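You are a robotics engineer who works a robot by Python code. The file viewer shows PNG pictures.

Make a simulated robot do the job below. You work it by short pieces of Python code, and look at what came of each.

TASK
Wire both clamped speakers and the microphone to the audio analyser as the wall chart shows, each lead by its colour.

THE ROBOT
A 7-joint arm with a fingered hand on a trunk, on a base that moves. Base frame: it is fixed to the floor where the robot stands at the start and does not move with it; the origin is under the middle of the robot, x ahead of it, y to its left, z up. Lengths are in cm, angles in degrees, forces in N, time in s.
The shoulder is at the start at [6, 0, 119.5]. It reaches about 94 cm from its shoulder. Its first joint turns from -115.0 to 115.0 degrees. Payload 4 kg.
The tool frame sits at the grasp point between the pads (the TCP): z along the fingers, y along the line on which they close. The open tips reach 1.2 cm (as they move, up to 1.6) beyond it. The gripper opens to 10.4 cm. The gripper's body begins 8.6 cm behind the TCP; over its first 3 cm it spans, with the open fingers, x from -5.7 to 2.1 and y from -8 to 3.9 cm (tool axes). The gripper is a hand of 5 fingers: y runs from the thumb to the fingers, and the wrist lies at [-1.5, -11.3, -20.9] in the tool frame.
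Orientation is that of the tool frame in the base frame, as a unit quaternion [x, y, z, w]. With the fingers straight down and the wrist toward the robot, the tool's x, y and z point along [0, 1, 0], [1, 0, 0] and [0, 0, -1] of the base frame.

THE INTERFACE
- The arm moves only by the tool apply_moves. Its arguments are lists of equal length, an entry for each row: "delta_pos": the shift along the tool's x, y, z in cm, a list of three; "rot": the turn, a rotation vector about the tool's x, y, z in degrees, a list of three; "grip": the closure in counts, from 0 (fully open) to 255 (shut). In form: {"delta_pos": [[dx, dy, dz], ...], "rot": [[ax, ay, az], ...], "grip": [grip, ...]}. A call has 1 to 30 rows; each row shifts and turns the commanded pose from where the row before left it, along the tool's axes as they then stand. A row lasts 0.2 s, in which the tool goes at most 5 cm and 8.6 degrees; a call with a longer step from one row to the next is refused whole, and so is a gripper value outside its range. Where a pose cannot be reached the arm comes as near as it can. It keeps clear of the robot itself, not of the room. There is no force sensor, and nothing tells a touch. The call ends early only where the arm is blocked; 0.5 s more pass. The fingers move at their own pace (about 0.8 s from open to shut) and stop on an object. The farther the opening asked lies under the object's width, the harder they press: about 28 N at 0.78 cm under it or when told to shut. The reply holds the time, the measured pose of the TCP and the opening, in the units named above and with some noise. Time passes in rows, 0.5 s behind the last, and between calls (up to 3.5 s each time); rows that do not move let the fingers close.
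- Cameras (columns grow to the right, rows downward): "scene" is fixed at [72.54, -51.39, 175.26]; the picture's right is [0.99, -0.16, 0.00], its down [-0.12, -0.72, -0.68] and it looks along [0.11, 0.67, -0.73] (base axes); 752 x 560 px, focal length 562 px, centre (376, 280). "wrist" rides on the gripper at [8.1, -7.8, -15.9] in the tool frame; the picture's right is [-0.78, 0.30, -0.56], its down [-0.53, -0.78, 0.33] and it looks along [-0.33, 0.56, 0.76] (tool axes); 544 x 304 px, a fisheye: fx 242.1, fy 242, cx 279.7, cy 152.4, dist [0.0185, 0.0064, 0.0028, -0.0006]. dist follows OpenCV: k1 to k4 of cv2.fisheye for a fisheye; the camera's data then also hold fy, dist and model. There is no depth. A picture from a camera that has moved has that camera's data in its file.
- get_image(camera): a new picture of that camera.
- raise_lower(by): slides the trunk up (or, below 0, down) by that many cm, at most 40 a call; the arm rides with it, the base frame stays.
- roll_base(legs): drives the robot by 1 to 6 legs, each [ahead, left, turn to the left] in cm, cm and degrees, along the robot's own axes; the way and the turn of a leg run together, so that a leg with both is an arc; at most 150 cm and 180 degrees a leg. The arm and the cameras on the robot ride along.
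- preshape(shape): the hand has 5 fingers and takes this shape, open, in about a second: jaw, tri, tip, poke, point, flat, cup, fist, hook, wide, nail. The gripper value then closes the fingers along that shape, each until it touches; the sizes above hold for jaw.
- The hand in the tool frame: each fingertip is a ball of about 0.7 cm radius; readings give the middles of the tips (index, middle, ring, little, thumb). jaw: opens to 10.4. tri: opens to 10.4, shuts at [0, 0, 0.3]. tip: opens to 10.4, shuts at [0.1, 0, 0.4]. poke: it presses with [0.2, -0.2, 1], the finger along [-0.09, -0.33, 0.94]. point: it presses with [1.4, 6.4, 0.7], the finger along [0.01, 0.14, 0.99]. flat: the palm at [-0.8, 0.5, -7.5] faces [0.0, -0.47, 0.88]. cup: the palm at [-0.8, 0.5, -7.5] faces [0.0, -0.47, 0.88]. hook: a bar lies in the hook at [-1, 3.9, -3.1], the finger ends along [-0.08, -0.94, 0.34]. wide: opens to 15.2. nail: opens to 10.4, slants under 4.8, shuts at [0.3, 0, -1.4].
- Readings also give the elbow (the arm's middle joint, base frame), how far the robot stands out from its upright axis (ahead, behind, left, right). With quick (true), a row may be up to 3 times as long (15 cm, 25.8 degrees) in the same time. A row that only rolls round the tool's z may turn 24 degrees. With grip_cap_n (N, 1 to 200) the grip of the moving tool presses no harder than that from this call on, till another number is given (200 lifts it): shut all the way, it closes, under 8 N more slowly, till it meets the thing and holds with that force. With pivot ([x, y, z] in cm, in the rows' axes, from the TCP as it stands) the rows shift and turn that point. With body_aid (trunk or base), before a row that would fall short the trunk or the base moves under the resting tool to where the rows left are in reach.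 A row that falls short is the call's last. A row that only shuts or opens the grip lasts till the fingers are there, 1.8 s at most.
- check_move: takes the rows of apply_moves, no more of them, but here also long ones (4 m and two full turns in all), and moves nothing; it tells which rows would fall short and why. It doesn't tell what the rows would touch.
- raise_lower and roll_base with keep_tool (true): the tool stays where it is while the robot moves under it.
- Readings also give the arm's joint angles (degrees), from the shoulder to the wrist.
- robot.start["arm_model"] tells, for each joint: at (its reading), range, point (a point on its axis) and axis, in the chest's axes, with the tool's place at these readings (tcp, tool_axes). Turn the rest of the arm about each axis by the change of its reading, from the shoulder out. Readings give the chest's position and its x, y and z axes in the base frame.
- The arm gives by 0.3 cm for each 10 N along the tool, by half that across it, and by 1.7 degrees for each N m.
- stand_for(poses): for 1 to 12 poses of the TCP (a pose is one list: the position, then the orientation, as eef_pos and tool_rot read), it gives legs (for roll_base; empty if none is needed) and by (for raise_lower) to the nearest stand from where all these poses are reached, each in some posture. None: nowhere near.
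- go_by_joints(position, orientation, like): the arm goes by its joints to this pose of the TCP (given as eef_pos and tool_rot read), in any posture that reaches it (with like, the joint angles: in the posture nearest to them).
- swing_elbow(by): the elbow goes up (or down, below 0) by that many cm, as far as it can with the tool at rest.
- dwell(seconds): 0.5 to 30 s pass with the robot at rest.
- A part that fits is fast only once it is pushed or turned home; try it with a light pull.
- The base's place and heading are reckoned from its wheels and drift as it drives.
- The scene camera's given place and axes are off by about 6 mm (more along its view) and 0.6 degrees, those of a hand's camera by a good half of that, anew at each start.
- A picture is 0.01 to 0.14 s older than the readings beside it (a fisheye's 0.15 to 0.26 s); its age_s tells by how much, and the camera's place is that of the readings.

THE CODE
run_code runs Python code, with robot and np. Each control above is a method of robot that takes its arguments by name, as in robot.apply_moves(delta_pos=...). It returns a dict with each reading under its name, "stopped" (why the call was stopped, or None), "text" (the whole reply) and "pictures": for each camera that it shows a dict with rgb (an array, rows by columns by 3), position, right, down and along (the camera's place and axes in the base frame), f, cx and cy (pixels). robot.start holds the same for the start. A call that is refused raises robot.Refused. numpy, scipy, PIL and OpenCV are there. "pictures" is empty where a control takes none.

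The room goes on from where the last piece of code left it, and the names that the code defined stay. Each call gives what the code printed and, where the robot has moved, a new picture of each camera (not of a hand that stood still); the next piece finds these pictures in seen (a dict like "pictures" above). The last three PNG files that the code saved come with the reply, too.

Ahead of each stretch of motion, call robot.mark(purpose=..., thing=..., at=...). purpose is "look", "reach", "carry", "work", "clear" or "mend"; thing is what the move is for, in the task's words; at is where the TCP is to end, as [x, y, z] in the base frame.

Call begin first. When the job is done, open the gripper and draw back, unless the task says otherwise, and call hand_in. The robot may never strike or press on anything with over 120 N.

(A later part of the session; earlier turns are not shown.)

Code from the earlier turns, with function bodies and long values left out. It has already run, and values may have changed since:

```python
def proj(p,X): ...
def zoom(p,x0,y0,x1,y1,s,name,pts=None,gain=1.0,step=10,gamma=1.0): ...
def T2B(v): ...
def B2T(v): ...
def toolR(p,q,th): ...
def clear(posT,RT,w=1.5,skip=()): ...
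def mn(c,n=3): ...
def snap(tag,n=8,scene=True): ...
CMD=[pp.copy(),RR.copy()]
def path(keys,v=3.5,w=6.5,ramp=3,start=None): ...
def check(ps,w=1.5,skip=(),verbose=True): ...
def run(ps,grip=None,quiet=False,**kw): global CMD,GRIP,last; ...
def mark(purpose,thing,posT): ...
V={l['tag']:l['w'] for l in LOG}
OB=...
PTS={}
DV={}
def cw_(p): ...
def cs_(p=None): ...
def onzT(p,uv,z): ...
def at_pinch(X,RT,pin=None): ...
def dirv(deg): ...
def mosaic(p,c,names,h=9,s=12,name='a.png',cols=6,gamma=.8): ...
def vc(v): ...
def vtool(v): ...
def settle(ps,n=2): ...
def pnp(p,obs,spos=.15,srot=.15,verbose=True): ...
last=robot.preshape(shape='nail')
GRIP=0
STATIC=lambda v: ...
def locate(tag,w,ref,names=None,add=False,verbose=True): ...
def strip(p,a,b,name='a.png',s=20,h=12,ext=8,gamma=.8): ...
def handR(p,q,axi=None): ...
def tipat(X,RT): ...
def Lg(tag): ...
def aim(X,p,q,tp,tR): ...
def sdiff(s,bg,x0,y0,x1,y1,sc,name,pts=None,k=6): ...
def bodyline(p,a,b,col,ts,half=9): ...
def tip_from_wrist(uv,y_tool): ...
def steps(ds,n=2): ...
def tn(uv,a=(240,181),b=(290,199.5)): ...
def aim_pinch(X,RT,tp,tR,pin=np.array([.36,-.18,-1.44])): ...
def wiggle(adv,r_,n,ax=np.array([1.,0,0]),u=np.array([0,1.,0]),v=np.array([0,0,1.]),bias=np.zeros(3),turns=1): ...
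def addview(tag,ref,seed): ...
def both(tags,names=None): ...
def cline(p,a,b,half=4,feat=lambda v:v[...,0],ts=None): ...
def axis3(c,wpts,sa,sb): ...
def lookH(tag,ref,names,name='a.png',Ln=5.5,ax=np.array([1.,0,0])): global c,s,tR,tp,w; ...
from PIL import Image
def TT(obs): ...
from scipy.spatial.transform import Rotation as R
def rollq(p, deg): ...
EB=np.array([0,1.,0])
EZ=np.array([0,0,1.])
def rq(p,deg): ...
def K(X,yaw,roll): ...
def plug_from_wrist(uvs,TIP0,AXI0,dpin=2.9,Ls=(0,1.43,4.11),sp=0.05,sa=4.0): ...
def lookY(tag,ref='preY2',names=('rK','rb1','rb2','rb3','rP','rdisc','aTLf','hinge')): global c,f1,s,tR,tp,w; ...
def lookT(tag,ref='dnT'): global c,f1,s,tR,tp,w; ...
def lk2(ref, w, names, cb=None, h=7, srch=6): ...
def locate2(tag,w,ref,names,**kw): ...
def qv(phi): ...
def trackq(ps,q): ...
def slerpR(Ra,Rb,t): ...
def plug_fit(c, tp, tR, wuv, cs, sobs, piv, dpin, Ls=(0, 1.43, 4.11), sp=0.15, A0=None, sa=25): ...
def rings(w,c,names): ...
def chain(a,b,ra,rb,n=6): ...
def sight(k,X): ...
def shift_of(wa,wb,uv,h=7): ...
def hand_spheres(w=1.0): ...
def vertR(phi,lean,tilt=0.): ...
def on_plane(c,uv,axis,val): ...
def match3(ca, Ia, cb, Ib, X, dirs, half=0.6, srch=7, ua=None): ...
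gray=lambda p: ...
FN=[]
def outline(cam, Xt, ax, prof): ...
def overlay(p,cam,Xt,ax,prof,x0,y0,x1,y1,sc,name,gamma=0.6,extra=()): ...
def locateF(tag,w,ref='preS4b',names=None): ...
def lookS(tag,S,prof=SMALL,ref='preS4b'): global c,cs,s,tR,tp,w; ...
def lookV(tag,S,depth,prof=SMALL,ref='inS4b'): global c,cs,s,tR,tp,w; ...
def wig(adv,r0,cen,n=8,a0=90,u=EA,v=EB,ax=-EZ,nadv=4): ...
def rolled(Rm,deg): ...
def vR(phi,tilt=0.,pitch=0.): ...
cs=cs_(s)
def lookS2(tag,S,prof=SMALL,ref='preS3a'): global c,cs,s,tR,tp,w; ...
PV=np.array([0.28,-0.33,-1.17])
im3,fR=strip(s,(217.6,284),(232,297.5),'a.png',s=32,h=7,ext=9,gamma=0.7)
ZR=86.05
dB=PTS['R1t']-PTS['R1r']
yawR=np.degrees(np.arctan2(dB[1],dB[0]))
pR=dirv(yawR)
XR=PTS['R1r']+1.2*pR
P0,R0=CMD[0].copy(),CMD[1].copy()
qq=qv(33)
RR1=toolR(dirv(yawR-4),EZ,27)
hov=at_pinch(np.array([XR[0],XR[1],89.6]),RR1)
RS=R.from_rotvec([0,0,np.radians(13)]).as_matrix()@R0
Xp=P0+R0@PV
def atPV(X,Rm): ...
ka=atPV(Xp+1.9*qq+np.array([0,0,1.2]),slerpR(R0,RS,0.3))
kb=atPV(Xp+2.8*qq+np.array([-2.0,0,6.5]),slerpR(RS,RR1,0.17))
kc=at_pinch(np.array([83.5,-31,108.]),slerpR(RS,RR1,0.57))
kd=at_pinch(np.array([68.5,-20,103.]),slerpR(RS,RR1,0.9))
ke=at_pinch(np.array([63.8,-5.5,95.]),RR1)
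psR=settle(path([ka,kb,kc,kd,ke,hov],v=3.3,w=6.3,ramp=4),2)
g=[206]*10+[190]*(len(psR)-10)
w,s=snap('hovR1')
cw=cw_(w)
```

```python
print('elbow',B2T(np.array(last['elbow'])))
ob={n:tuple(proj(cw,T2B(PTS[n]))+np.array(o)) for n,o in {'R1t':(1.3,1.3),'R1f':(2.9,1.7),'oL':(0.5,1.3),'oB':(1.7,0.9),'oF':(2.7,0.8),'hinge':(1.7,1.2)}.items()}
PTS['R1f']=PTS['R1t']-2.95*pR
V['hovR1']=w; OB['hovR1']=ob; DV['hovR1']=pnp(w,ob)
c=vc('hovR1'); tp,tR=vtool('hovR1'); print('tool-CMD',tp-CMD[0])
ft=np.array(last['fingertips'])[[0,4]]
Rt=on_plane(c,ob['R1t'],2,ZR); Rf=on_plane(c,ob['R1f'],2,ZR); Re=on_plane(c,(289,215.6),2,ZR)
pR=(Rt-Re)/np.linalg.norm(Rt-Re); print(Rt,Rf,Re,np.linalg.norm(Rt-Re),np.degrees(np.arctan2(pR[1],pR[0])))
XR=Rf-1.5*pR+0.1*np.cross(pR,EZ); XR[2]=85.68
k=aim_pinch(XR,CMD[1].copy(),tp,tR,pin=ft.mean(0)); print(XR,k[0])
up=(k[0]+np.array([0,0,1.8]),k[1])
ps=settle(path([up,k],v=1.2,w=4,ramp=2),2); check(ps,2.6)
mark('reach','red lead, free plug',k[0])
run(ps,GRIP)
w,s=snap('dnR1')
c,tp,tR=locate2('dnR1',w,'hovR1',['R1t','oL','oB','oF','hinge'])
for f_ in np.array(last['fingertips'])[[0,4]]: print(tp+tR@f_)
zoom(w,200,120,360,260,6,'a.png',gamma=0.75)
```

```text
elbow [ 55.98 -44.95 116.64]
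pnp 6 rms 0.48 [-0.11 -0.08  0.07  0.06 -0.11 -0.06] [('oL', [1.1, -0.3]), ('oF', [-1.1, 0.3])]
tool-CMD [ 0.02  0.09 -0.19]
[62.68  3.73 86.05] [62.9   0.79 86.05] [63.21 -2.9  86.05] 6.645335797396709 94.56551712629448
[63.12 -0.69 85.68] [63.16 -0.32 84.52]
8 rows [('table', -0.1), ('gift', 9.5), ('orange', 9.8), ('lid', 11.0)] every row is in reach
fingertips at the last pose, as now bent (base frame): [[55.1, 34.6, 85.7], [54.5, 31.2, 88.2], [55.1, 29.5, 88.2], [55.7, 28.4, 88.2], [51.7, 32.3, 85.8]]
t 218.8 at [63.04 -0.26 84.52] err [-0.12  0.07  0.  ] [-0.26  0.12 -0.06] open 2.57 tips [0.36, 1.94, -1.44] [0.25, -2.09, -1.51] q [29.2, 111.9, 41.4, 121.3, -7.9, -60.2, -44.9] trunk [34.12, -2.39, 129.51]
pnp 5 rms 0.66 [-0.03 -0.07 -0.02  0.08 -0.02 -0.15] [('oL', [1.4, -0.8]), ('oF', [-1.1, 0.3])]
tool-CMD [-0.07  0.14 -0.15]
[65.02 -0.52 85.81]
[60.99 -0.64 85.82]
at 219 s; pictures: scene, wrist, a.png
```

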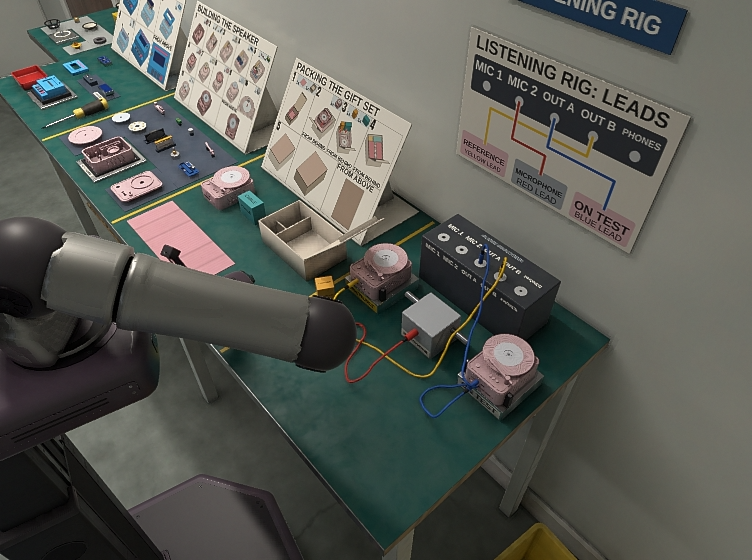

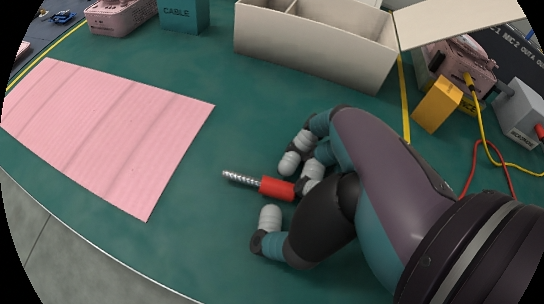

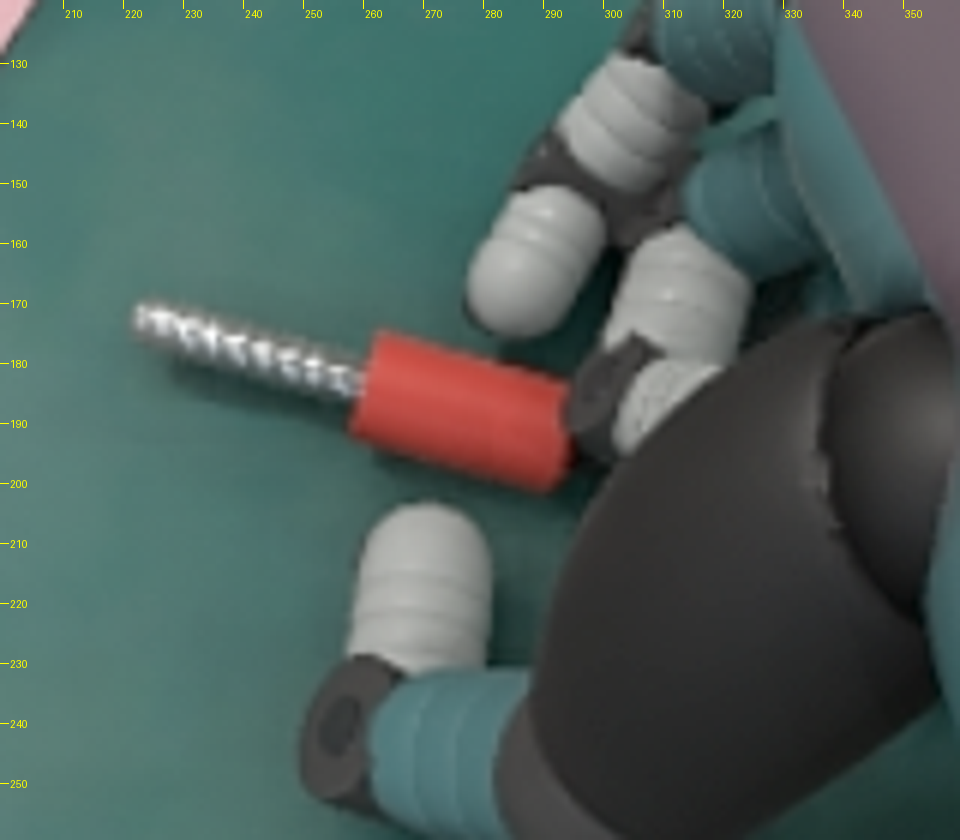

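```python
d=-0.25*pR
run(steps([(d[0],d[1],0),(0,0,-0.1),(0,0,0)],0),[190,190,255],grip_cap_n=7,quiet=True)
run(steps([(0,0,0.08)],1),255)
w,s=snap('grR1')
zoom(w,200,120,360,260,6,'a.png',gamma=0.75)
```

```text
t 221.1 at [62.91 -0.68 84.35] err [-0.26 -0.1  -0.15] [-0.26  0.12 -0.06] open 0.82 tips [0.42, 1.04, -1.25] [0.31, -1.42, -1.53] q [29.6, 111.5, 41.1, 121.3, -8.1, -59.7, -44.8] trunk [34.12, -2.4, 129.51]
at 221 s; pictures: scene, wrist, a.png
```

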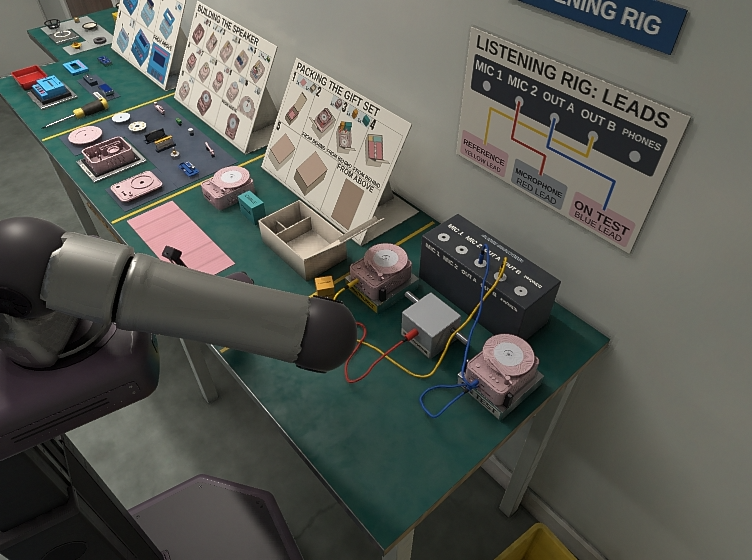

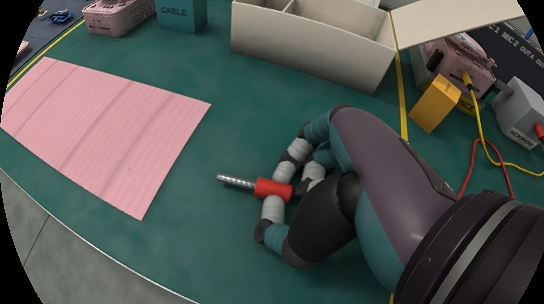

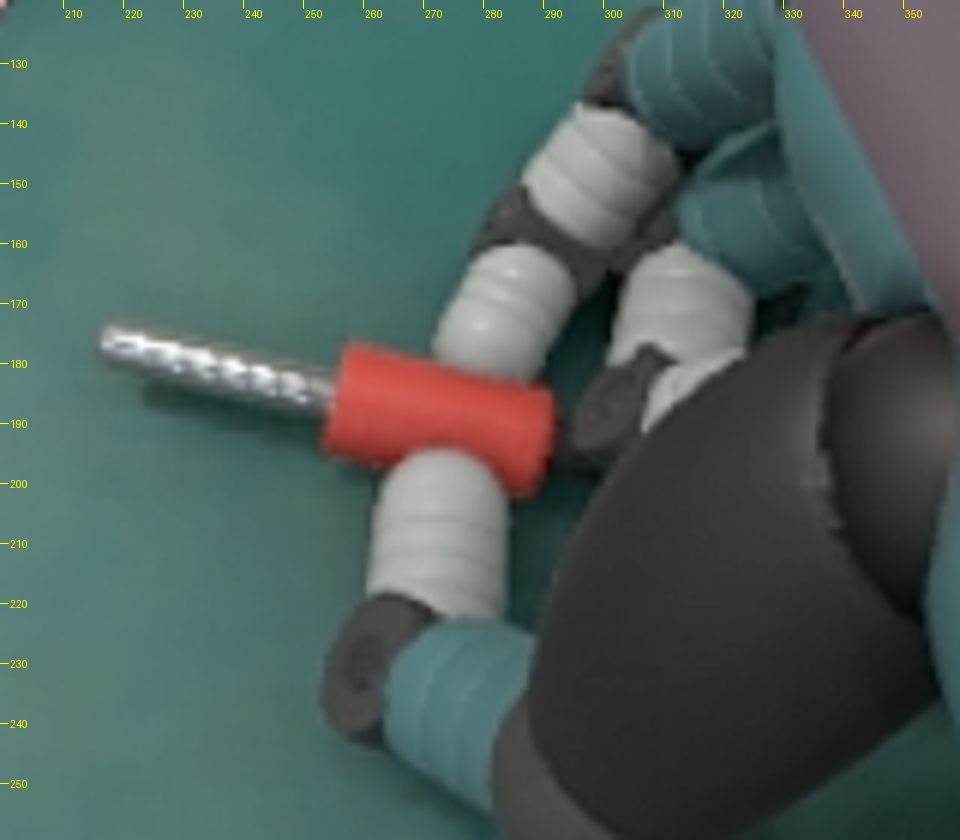

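```python
mark('carry','red lead, free plug, to MIC 2',PTS['S2']+np.array([0.7,-0.7,5]))
run(steps([(0,0,0.5),(0,0,0.8)],0),255,grip_cap_n=8,quiet=True)
run(steps([(0,0,0.5),(0,0,0.6),(0,0,0.7)],1),255,grip_cap_n=24)
w,s=snap('liftR1')
im1,f1=strip(w,(216,176),(290,193),'a.png',s=12,h=20,ext=10,gamma=0.7)
```

```text
t 223.1 at [63.1  -0.57 87.59] err [-0.08  0.   -0.01] [-0.26  0.12 -0.06] open 0.75 tips [0.26, 0.99, -1.28] [0.27, -1.45, -1.55] q [29.2, 107.9, 43.8, 125.9, -4.0, -61.8, -45.7] trunk [34.13, -2.38, 129.51]
at 223 s; pictures: scene, wrist, a.png
```

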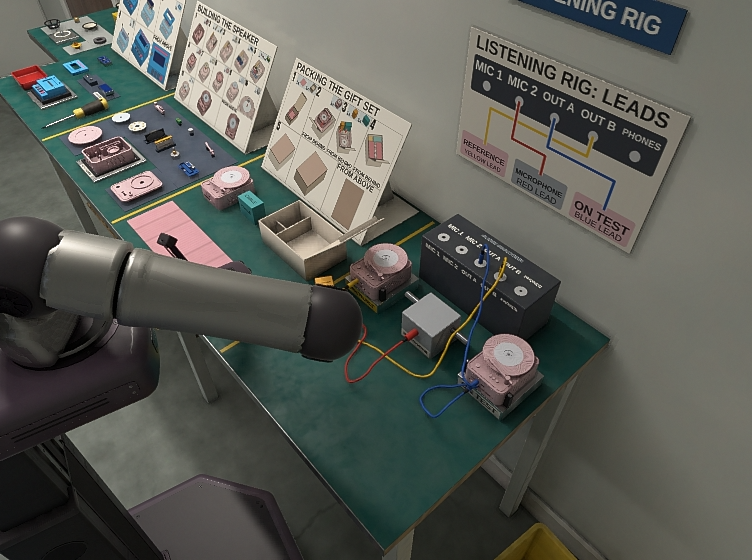

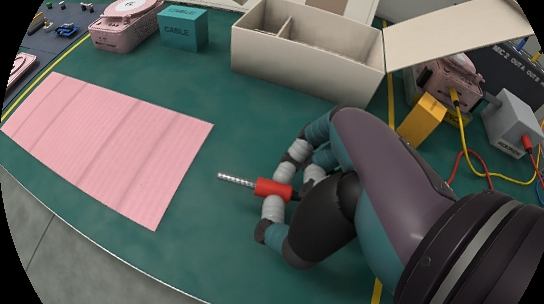

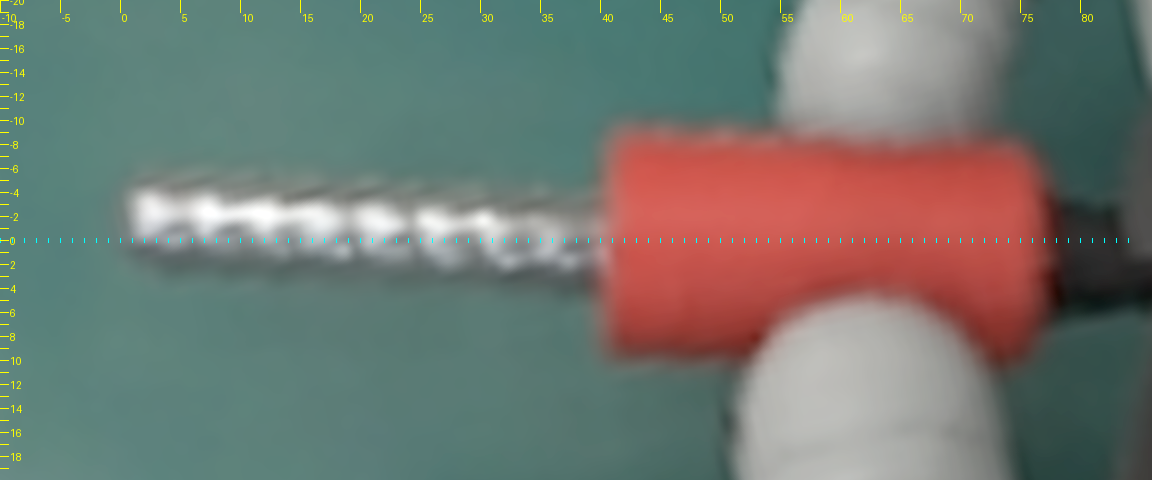

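```python
BIG=[(0,0.25,0.1,0.3),(0.25,2.97,0.32,0.32),(2.97,5.57,0.68,0.68),(5.57,6.57,0.42,0.28)]
UVR=[f1(0.3,-1.2),f1(40.3,0.1),f1(75.8,1.1)]
r_=plug_from_wrist(UVR,np.array([4.4,-0.45,0.62]),np.array([0.89,-0.05,0.45]),dpin=4.55,Ls=(0,2.97,5.57),sp=0.08); print(r_)
TIP,AXI=r_[0],r_[1]
S2=PTS['S2']
for phi in (36,40,44,48,52):
    RTf=handR(-EZ,qv(phi)); k=tipat(S2+[0,0,1],RTf)
    print(phi,'sight %.1f'%sight(k,k[0]+k[1]@TIP),[mn(clear(*tipat(S2+[0,0,dz],RTf),0.8))[:2] for dz in (3,0.5,-1.5,-3.2)])
RTf=vR(46); R0=CMD[1].copy()
keys=[tipat(np.array([62.5,-2,94.]),R0),
      tipat(np.array([64,-15,100.]),rolled(slerpR(R0,RTf,0.08),-6)),
      tipat(np.array([72,-27,104.5]),rolled(slerpR(R0,RTf,0.28),-12)),
      tipat(np.array([85,-31,105.5]),rolled(slerpR(R0,RTf,0.58),-10)),
      tipat(np.array([96,-31.6,104.]),rolled(slerpR(R0,RTf,0.88),-3)),
      tipat(S2+np.array([0,0,3.0]),RTf)]
ps=settle(path(keys,v=2.6,w=6.0,ramp=3),2); check(ps,0.8)
print([round(float(clear(k[0],k[1],0.8)['lid']),1) for k in ps])
```

```text
(array([ 4.42, -0.75,  0.43]), array([ 0.9 , -0.11,  0.42]), array([-0.01, -0.01, -0.07,  1.71,  1.61, -3.2 ]), array([ 0.1 , -0.05,  0.03,  0.15, -0.16, -0.1 ]))
36 sight 0.2 [[('lid', 0.0), ('an', 6.8)], [('lid', 1.1), ('an', 4.3)], [('lid', 1.5), ('an', 2.3)], [('lid', 0.6), ('an', 0.6)]]
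40 sight 0.1 [[('lid', 1.2), ('an', 6.8)], [('lid', 2.2), ('an', 4.3)], [('an', 2.3), ('lid', 2.6)], [('an', 0.6), ('lid', 1.9)]]
44 sight 0.1 [[('lid', 2.4), ('an', 6.8)], [('lid', 3.3), ('an', 4.3)], [('an', 2.3), ('lid', 3.8)], [('an', 0.6), ('refd', 2.9)]]
48 sight 0.1 [[('lid', 3.7), ('an', 6.8)], [('an', 4.3), ('lid', 4.4)], [('an', 2.3), ('refd', 4.8)], [('an', 0.6), ('ref', 3.4)]]
52 sight 0.0 [[('lid', 4.9), ('an', 6.8)], [('an', 4.3), ('lid', 5.5)], [('an', 2.3), ('ref', 5.4)], [('an', 0.6), ('ref', 3.9)]]
31 rows [('lid', 3.0), ('table', 3.6), ('an', 6.8), ('refd', 8.6)] every row is in reach
fingertips at the last pose, as now bent (base frame): [[101.9, 29.2, 105.3], [98.0, 28.3, 108.1], [98.1, 27.9, 109.8], [98.1, 27.7, 111.1], [101.3, 26.9, 105.1]]
[11.2, 11.1, 10.9, 10.8, 10.6, 10.3, 10.0, 9.6, 9.3, 8.9, 8.3, 7.9, 8.0, 8.4, 9.1, 9.7, 10.2, 10.8, 11.3, 11.5, 11.4, 10.9, 9.5, 7.5, 5.8, 4.6, 3.2, 3.0, 3.0, 3.0, 3.0]
at 223 s; pictures: scene, wrist
```

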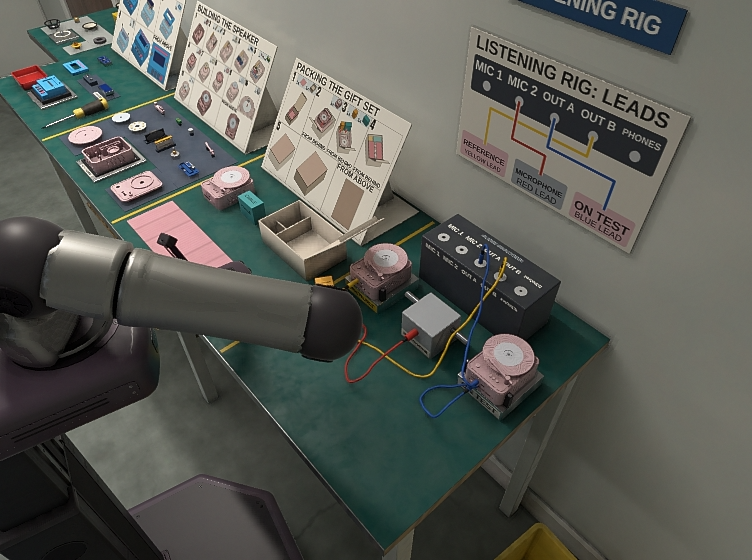

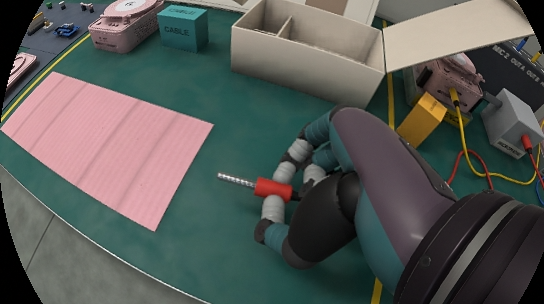

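```python
psA=path(keys[:4],v=2.6,w=6.0,ramp=3); print(len(psA))
mark('carry','red lead, free plug, to MIC 2',keys[-1][0])
run(psA,255)
w,s=snap('midR1')
print(B2T(np.array(last['elbow'])))
im1,f1=strip(w,(216,176),(290,193),'a.png',s=11,h=30,ext=12,gamma=0.7)
Image.fromarray(np.clip(255*(s['rgb'][180:440,220:570]/255.)**0.8,0,255).astype(np.uint8)).resize((1400,1040),Image.LANCZOS).save('b.png')
```

```text
23
t 228.1 at [ 87.01 -34.13 107.86] err [ 0.01  0.05 -0.12] [-0.31  0.07 -0.05] open 0.61 tips [0.51, 0.99, -1.33] [0.23, -1.3, -1.48] q [51.1, 57.4, 47.2, 112.9, -24.6, -23.7, -59.4] trunk [34.22, -2.36, 129.32]
[ 47.16 -47.55 148.51]
at 228 s; pictures: scene, wrist, a.png, b.png
```

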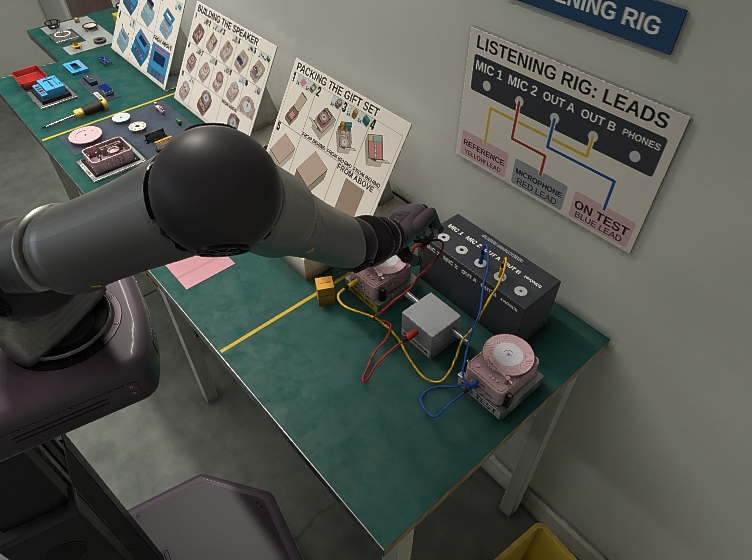

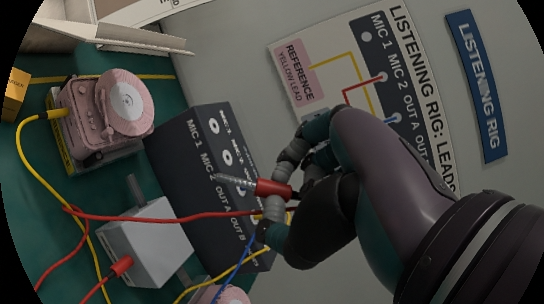

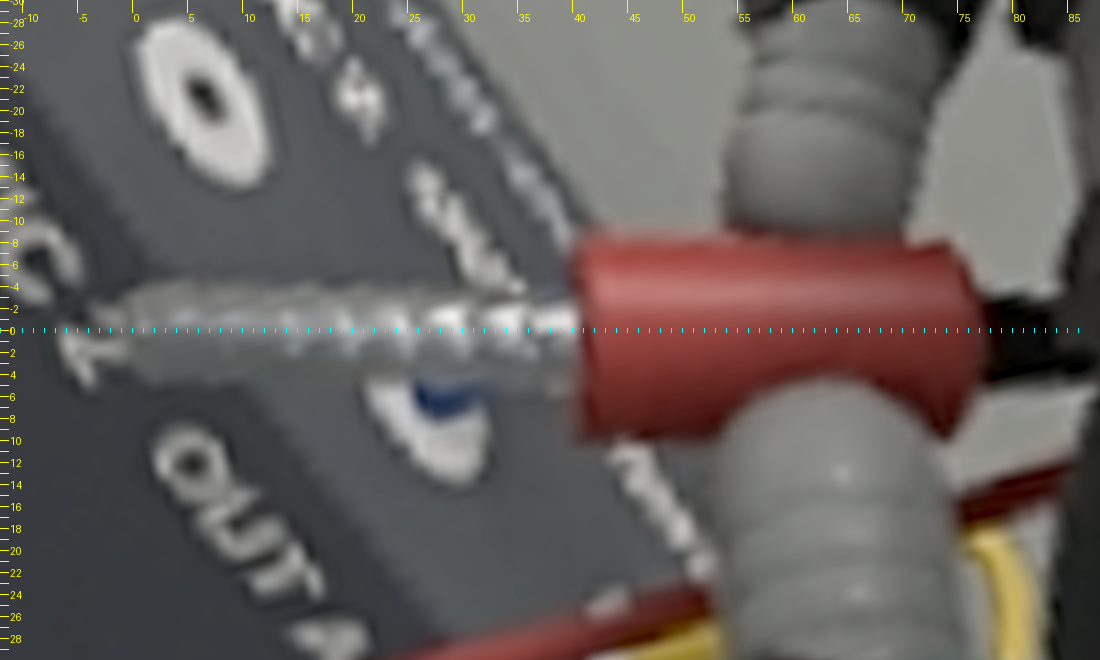

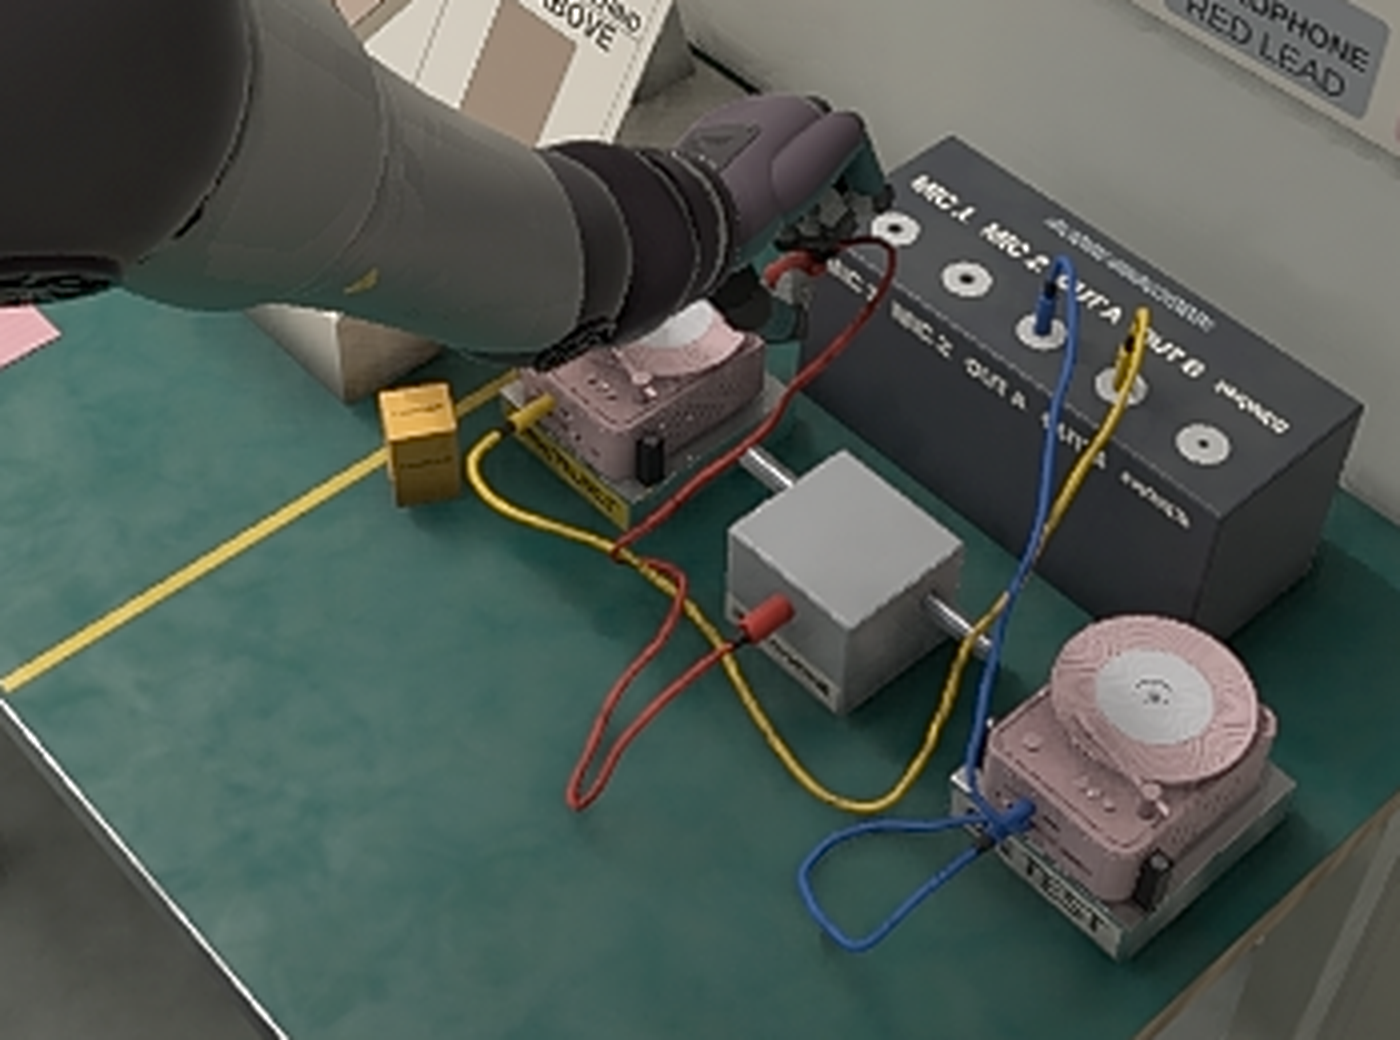

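```python
keysB=[tipat(np.array([95,-31.6,103.5]),rolled(slerpR(R0,RTf,0.88),-3)),tipat(S2+np.array([0,0,2.4]),RTf)]
ps=settle(path(keysB,v=1.7,w=4.5,ramp=3),2); check(ps,0.8)
run(ps,255)
w,s=snap('preS2a')
im1,f1=strip(w,(216,176),(290,193),'a.png',s=11,h=34,ext=12,gamma=0.7)
Image.fromarray(np.clip(255*(s['rgb'][180:440,220:570]/255.)**0.8,0,255).astype(np.uint8)).resize((1400,1040),Image.LANCZOS).save('b.png')
zoom(s,440,205,485,260,18,'c.png',gamma=0.6,step=5)
```

```text
14 rows [('lid', 3.0), ('an', 6.2), ('refd', 8.0), ('ref', 8.8)] every row is in reach
fingertips at the last pose, as now bent (base frame): [[101.8, 29.2, 104.5], [98.0, 28.3, 107.5], [98.1, 27.9, 109.2], [98.1, 27.6, 110.5], [101.3, 26.9, 104.6]]
t 230.9 at [101.7  -32.16 104.38] err [-0.18  0.22  0.09] [-0.4   0.   -0.02] open 0.61 tips [0.51, 0.99, -1.33] [0.35, -1.4, -1.48] q [15.1, 67.5, 24.2, 89.7, -8.5, -46.1, -88.6] trunk [34.31, -2.24, 129.36]
at 231 s; pictures: scene, wrist, a.png, b.png, c.png
```

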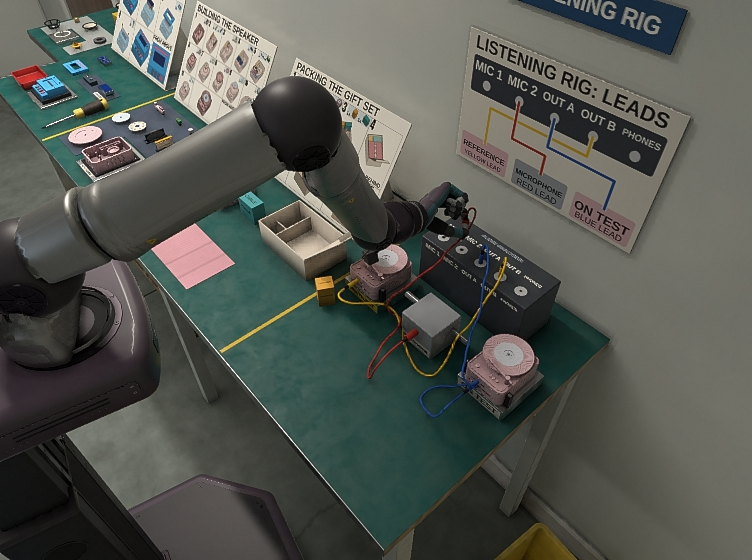

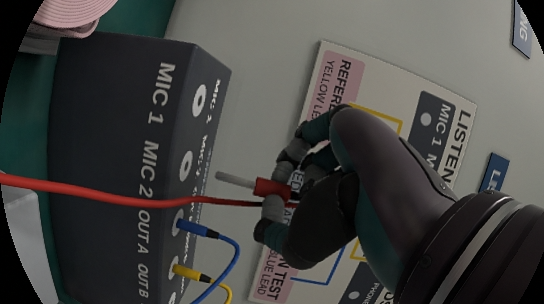

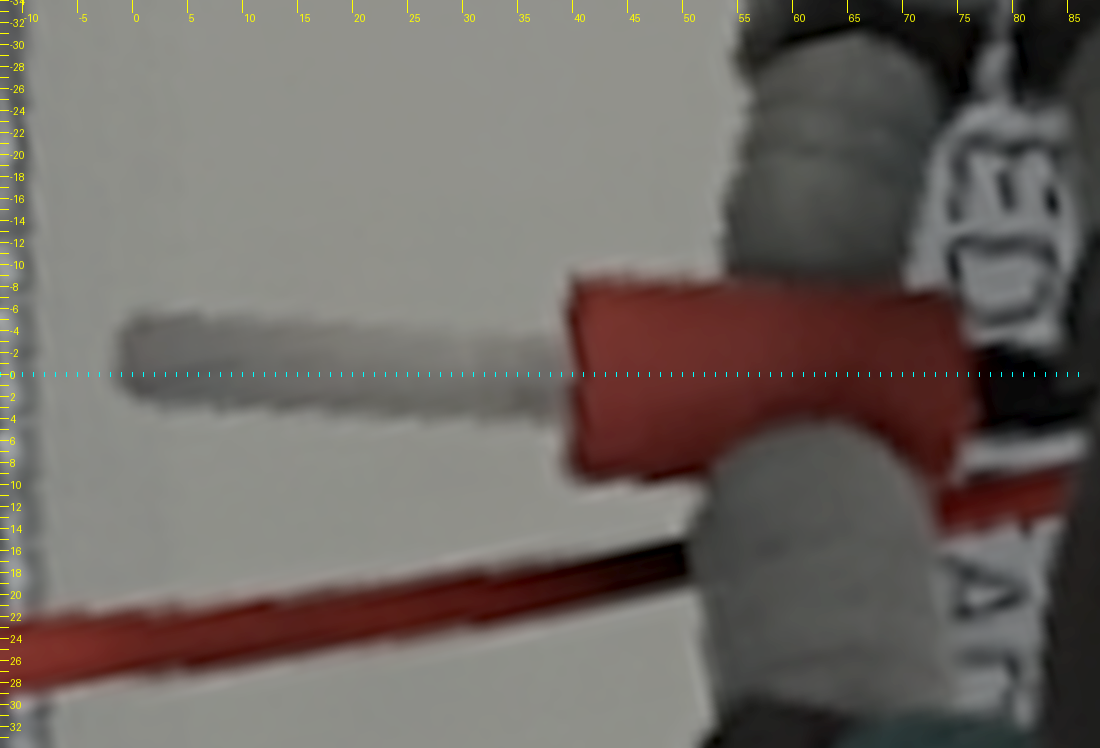

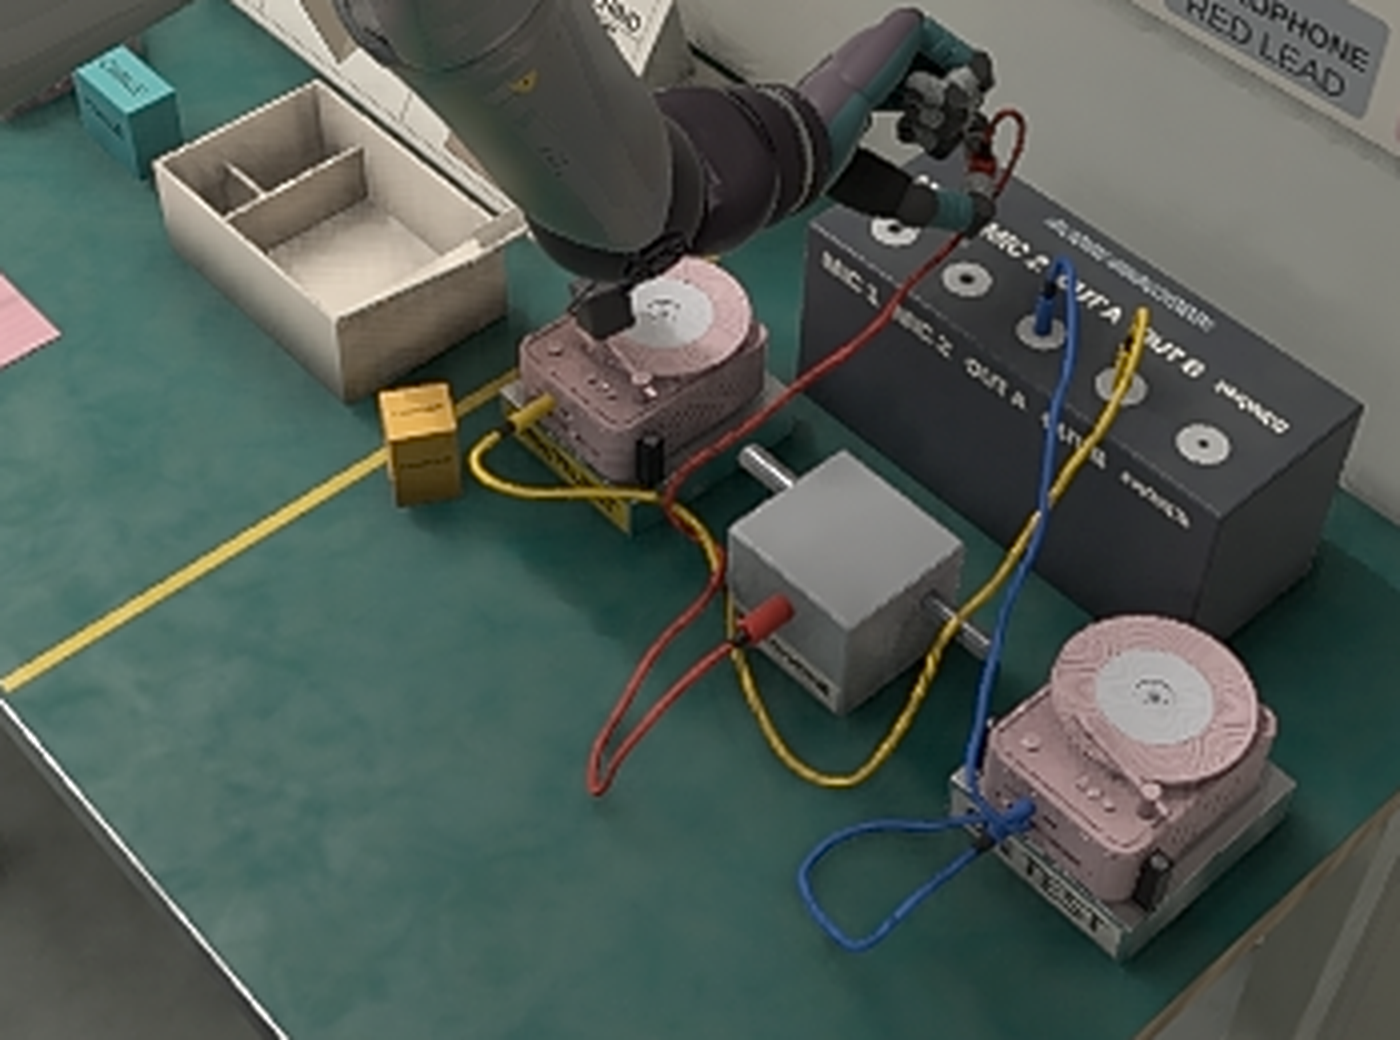

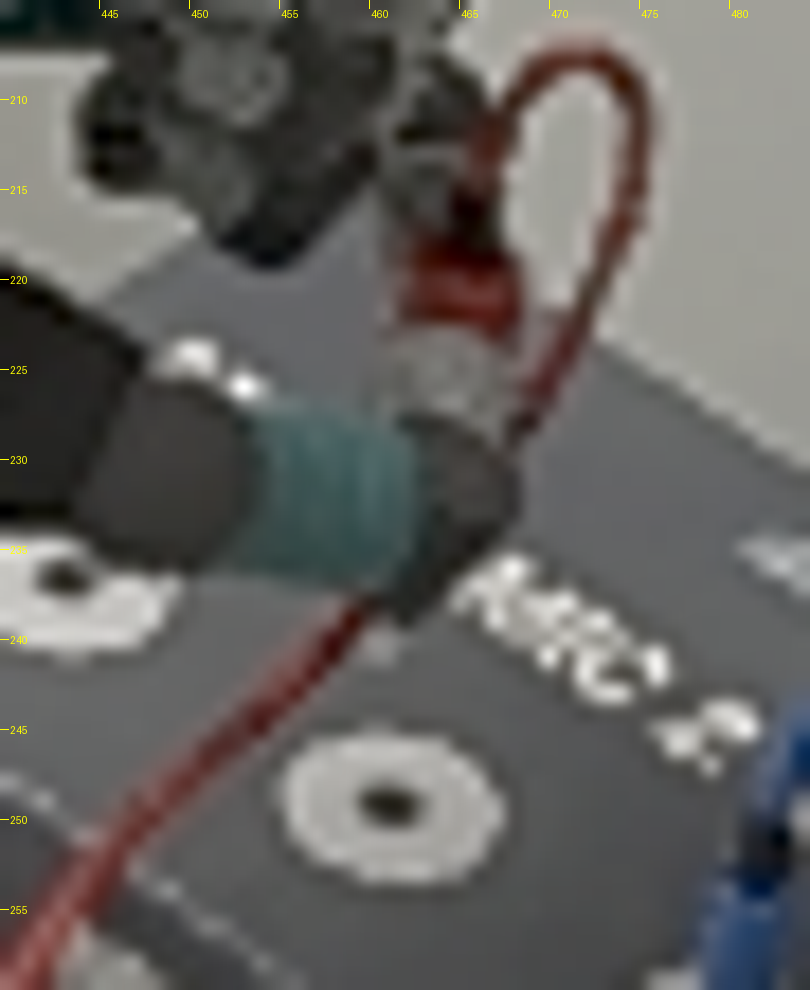

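```python
cw=cw_(w); cs=cs_(s)
ob=rings(w,cw,['S1','S2'])
ca=vc('preS3a'); Ia=gray(V['preS3a']); Ib=gray(w)
# letters of MIC 1 as further landmarks
for i,b_ in enumerate([-24.9,-26.3,-28.1,-29.9]):
    X=np.array([97.61,b_,96.11]); ua=proj(ca,T2B(X)); m=match3(ca,Ia,vc('inS3e'),gray(V['inS3e']),X,(EB,EZ),srch=4)
    n='G%d'%i; PTS[n]=X; OB['preS3a'][n]=tuple(ua); print(n,None if m is None else np.round(m[0]-proj(vc('inS3e'),T2B(X)),2))
FN2=['G0','G1','G2','G3']+FN
for n in FN2:
    if n in OB['preS3a']:
        m=match3(ca,Ia,cw,Ib,PTS[n],(EB,EZ),ua=OB['preS3a'][n])
        if m is not None and m[1]>0.88: ob[n]=tuple(m[0])
V['preS2a']=w; OB['preS2a']=ob; DV['preS2a']=pnp(w,ob); c=vc('preS2a'); tp,tR=vtool('preS2a'); print(list(ob),tp-CMD[0])
wp=[f1(-1.6,-1.6),f1(39.7,0.3),f1(75.2,1.3)]
r_=plug_fit(c,tp,tR,wp,cs,[(0.3,(460.5,240.1),0.35),(5.57,(465.0,219.3),0.8),(6.5,(466.0,214.8),0.8)],np.array([0.33,-0.25,-1.45]),4.55,Ls=(0,2.97,5.57),sp=0.2,sa=40); print(r_)
TIP,AXI=r_[0],r_[1]
print('tip',tp+tR@TIP-S2,'axis',tR@AXI)
overlay(s,cs,tp+tR@TIP,tR@AXI,BIG,448,208,478,256,20,'b.png',extra=[S2])
overlay(w,c,tp+tR@TIP,tR@AXI,BIG,175,150,305,215,9,'c.png',extra=[S2])
```

```text
S1 [-2.19 -1.85] area 281 267
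S2 [-2.05 -1.37] area 236 229
G0 None
G1 [-0.03 -0.29]
G2 [-0.02 -0.28]
G3 [-0.11 -0.2 ]
pnp 12 rms 0.11 [ 0.05  0.1   0.23 -0.    0.09  0.07] []
['S1', 'S2', 'G1', 'G2', 'G3', 'F0', 'F1', 'F2', 'F3', 'F4', 'F5', 'F6'] [-0.05  0.03  0.14]
(array([ 4.64, -0.95,  0.01]), array([ 0.92, -0.14,  0.36]), array([ 0.11, -0.07, -0.16,  1.05,  4.03, -1.14]), array([ 0.51,  0.37, -0.23, -0.07, -0.53, -0.08, -0.42, -0.85,  0.01, -0.52, -0.18,  0.3 ,  0.54, -0.36, -0.8 ,  0.03,  0.1 , -0.03]))
tip [-0.52  0.18  2.48] axis [-0.07  0.02 -1.  ]
at 231 s; pictures: b.png, c.png
```

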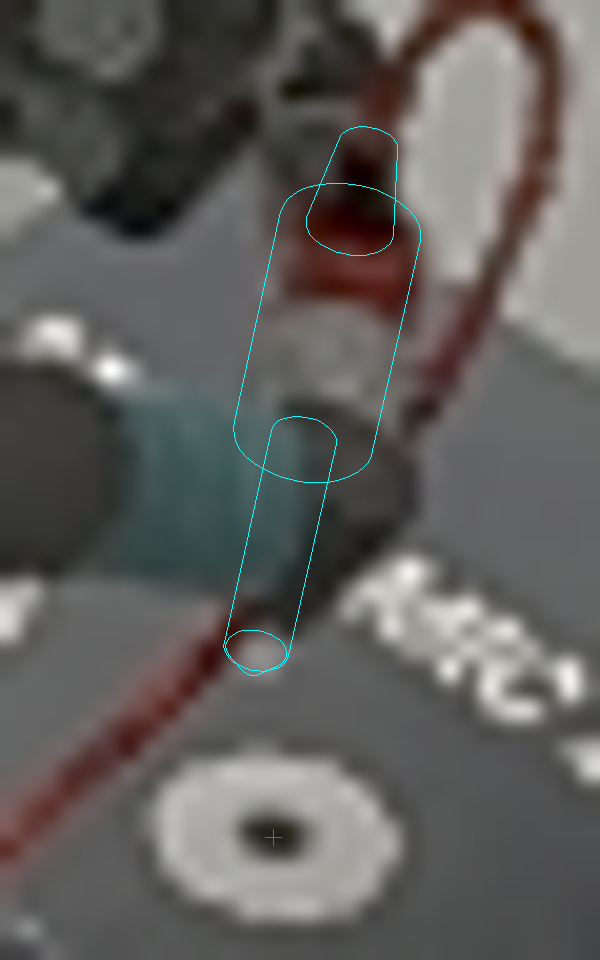

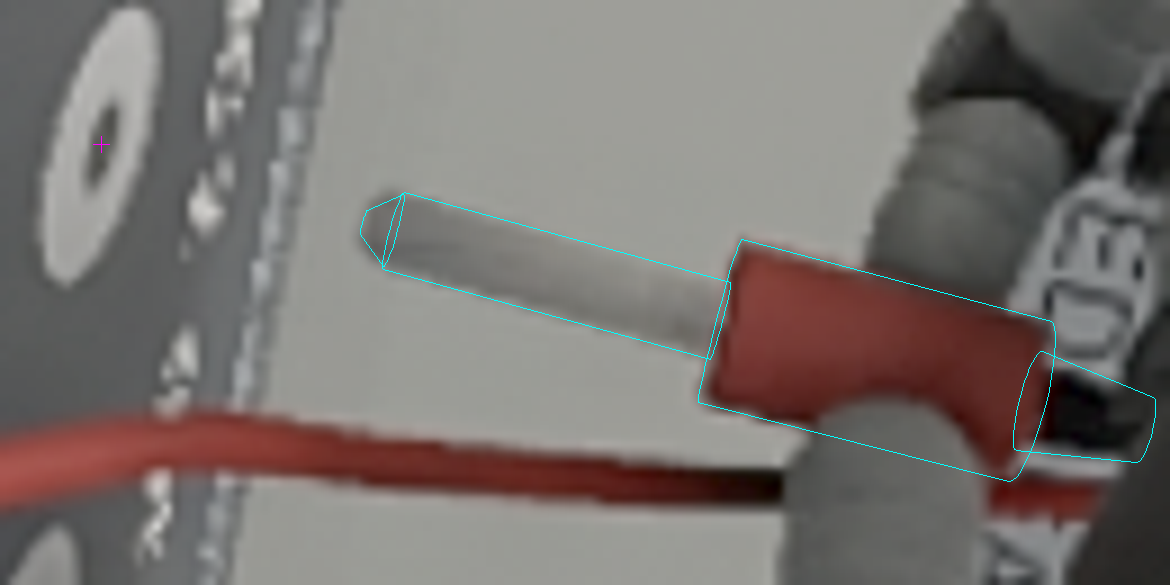

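```python
RT_=vR(46,2,1.5)
k=aim_pinch(S2+np.array([0,0,0.45]),RT_,tp,tR,pin=TIP)
km=(CMD[0]+(k[0]-CMD[0])*np.array([0.85,0.85,0.55]),slerpR(CMD[1],k[1],0.8))
ps=settle(path([km,k],v=0.7,w=2.5,ramp=2),2); check(ps,0.8)
run(ps,255)
def lookR(tag,Xt=None,ax=None):
    global w,s,c,tp,tR,cs
    w,s=snap(tag); c,tp,tR=locateF(tag,w,'preS2a',FN2); cs=cs_(s)
    print('tip-S',tp+tR@TIP-S2,'axis',tR@AXI)
    Xt=tp+tR@TIP if Xt is None else Xt; ax=tR@AXI if ax is None else ax
    overlay(s,cs,Xt,ax,BIG,444,212,484,258,18,'b.png',extra=[S2])
    overlay(w,c,Xt,ax,BIG,190,150,310,240,9,'c.png',extra=[S2])
lookR('preS2b')
```

```text
6 rows [('lid', 3.2), ('an', 4.2), ('refd', 5.4), ('ref', 6.2)] every row is in reach
fingertips at the last pose, as now bent (base frame): [[102.2, 29.4, 102.5], [98.2, 28.5, 105.3], [98.3, 28.1, 107.1], [98.2, 27.9, 108.4], [101.6, 27.0, 102.5]]
t 232.2 at [102.31 -32.38 102.29] err [ 0.02  0.06 -0.03] [ 0.13  0.02 -0.12] open 0.61 tips [0.51, 0.99, -1.33] [0.35, -1.4, -1.48] q [14.6, 71.5, 24.1, 87.0, -9.1, -48.9, -90.3] trunk [34.34, -2.35, 129.31]
pnp 9 rms 0.11 [ 0.04  0.12  0.16  0.02  0.05 -0.11] []
tool-CMD [ 0.07 -0.07  0.07]
tip-S [ 0.13 -0.07  0.38] axis [-0.04 -0.   -1.  ]
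at 232 s; pictures: scene, wrist, b.png, c.png
```

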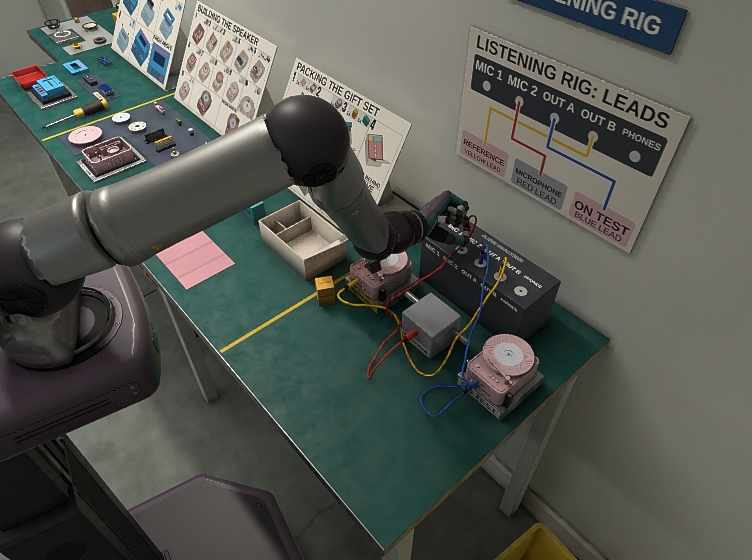

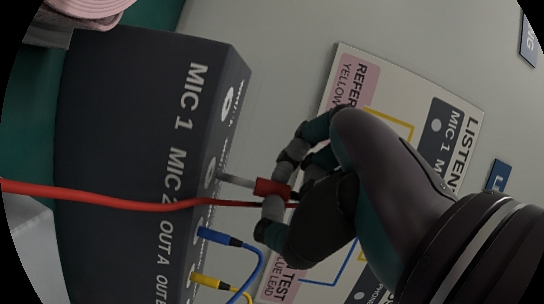

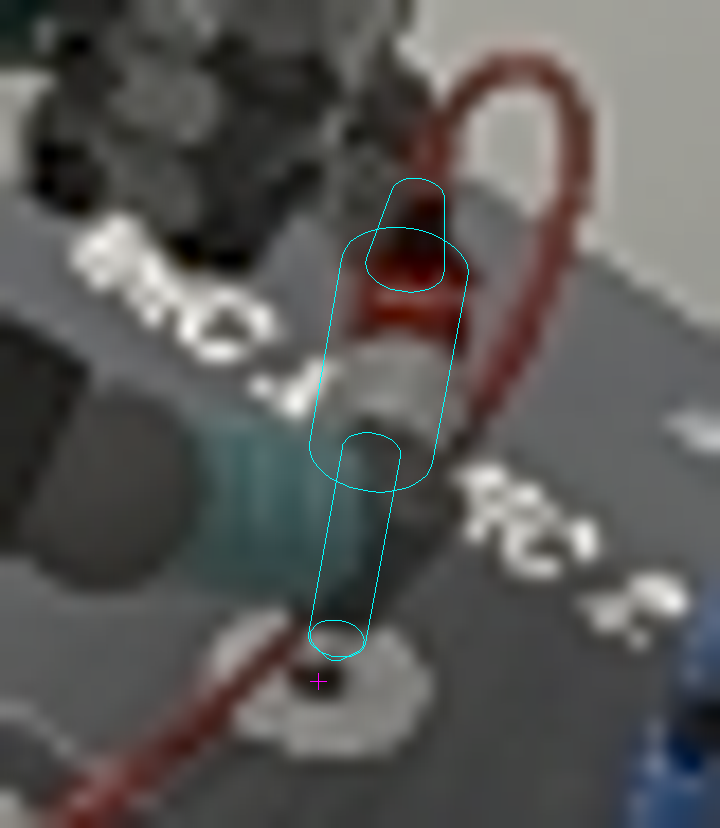

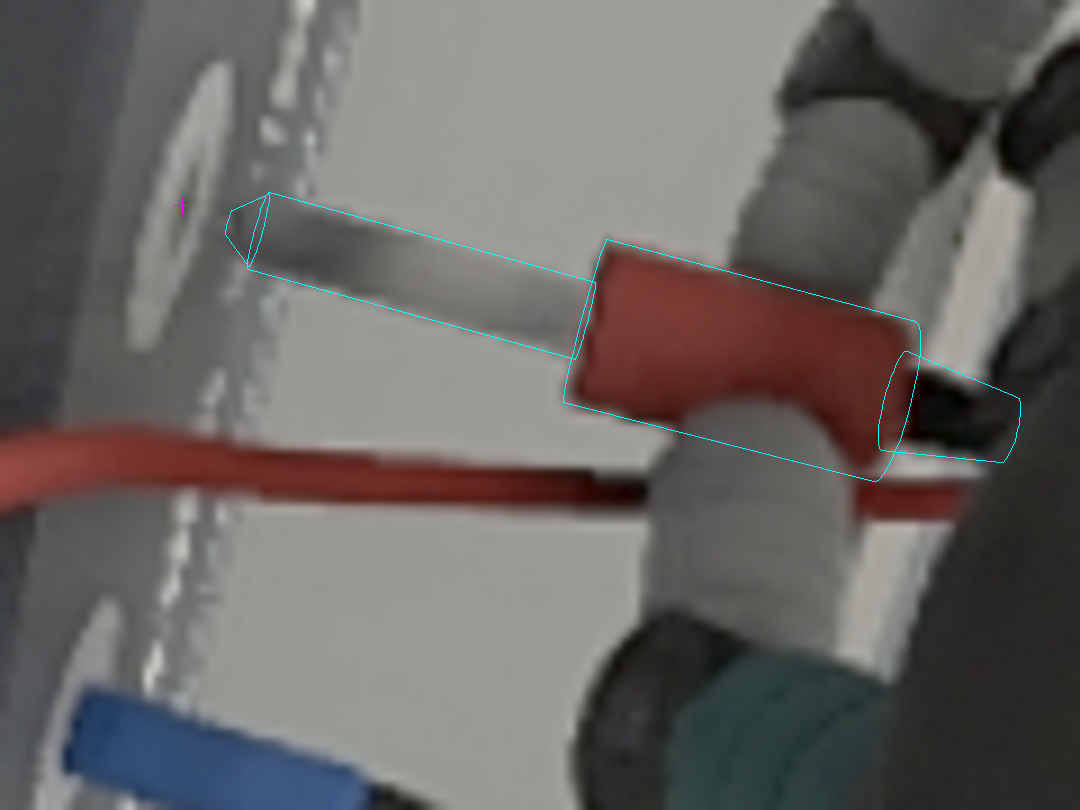

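```python
import inspect
mark('work','red plug into MIC 2',CMD[0]+[-.13,.07,-3.3])
ps=steps([(-.13,.07,-.12),(0,0,-.2),(0,0,-.25),(0,0,-.3),(0,0,-.3),(0,0,-.3)],1)
run(ps)
lookR('inS2a')
```

```text
t 234.2 at [101.96 -32.19 100.85] err [-0.2   0.19 -0.  ] [ 0.08  0.06 -0.02] open 0.6 tips [0.4, 0.93, -1.31] [0.16, -1.29, -1.45] q [14.2, 73.4, 23.6, 86.1, -9.7, -49.8, -89.9] trunk [34.31, -2.37, 129.31]
pnp 9 rms 0.13 [ 0.05 -0.03  0.21  0.03  0.05 -0.09] []
tool-CMD [ 0.03 -0.01  0.14]
tip-S [-0.05  0.07 -1.02] axis [-0.04  0.   -1.  ]
at 234 s; pictures: scene, wrist, b.png, c.png
```

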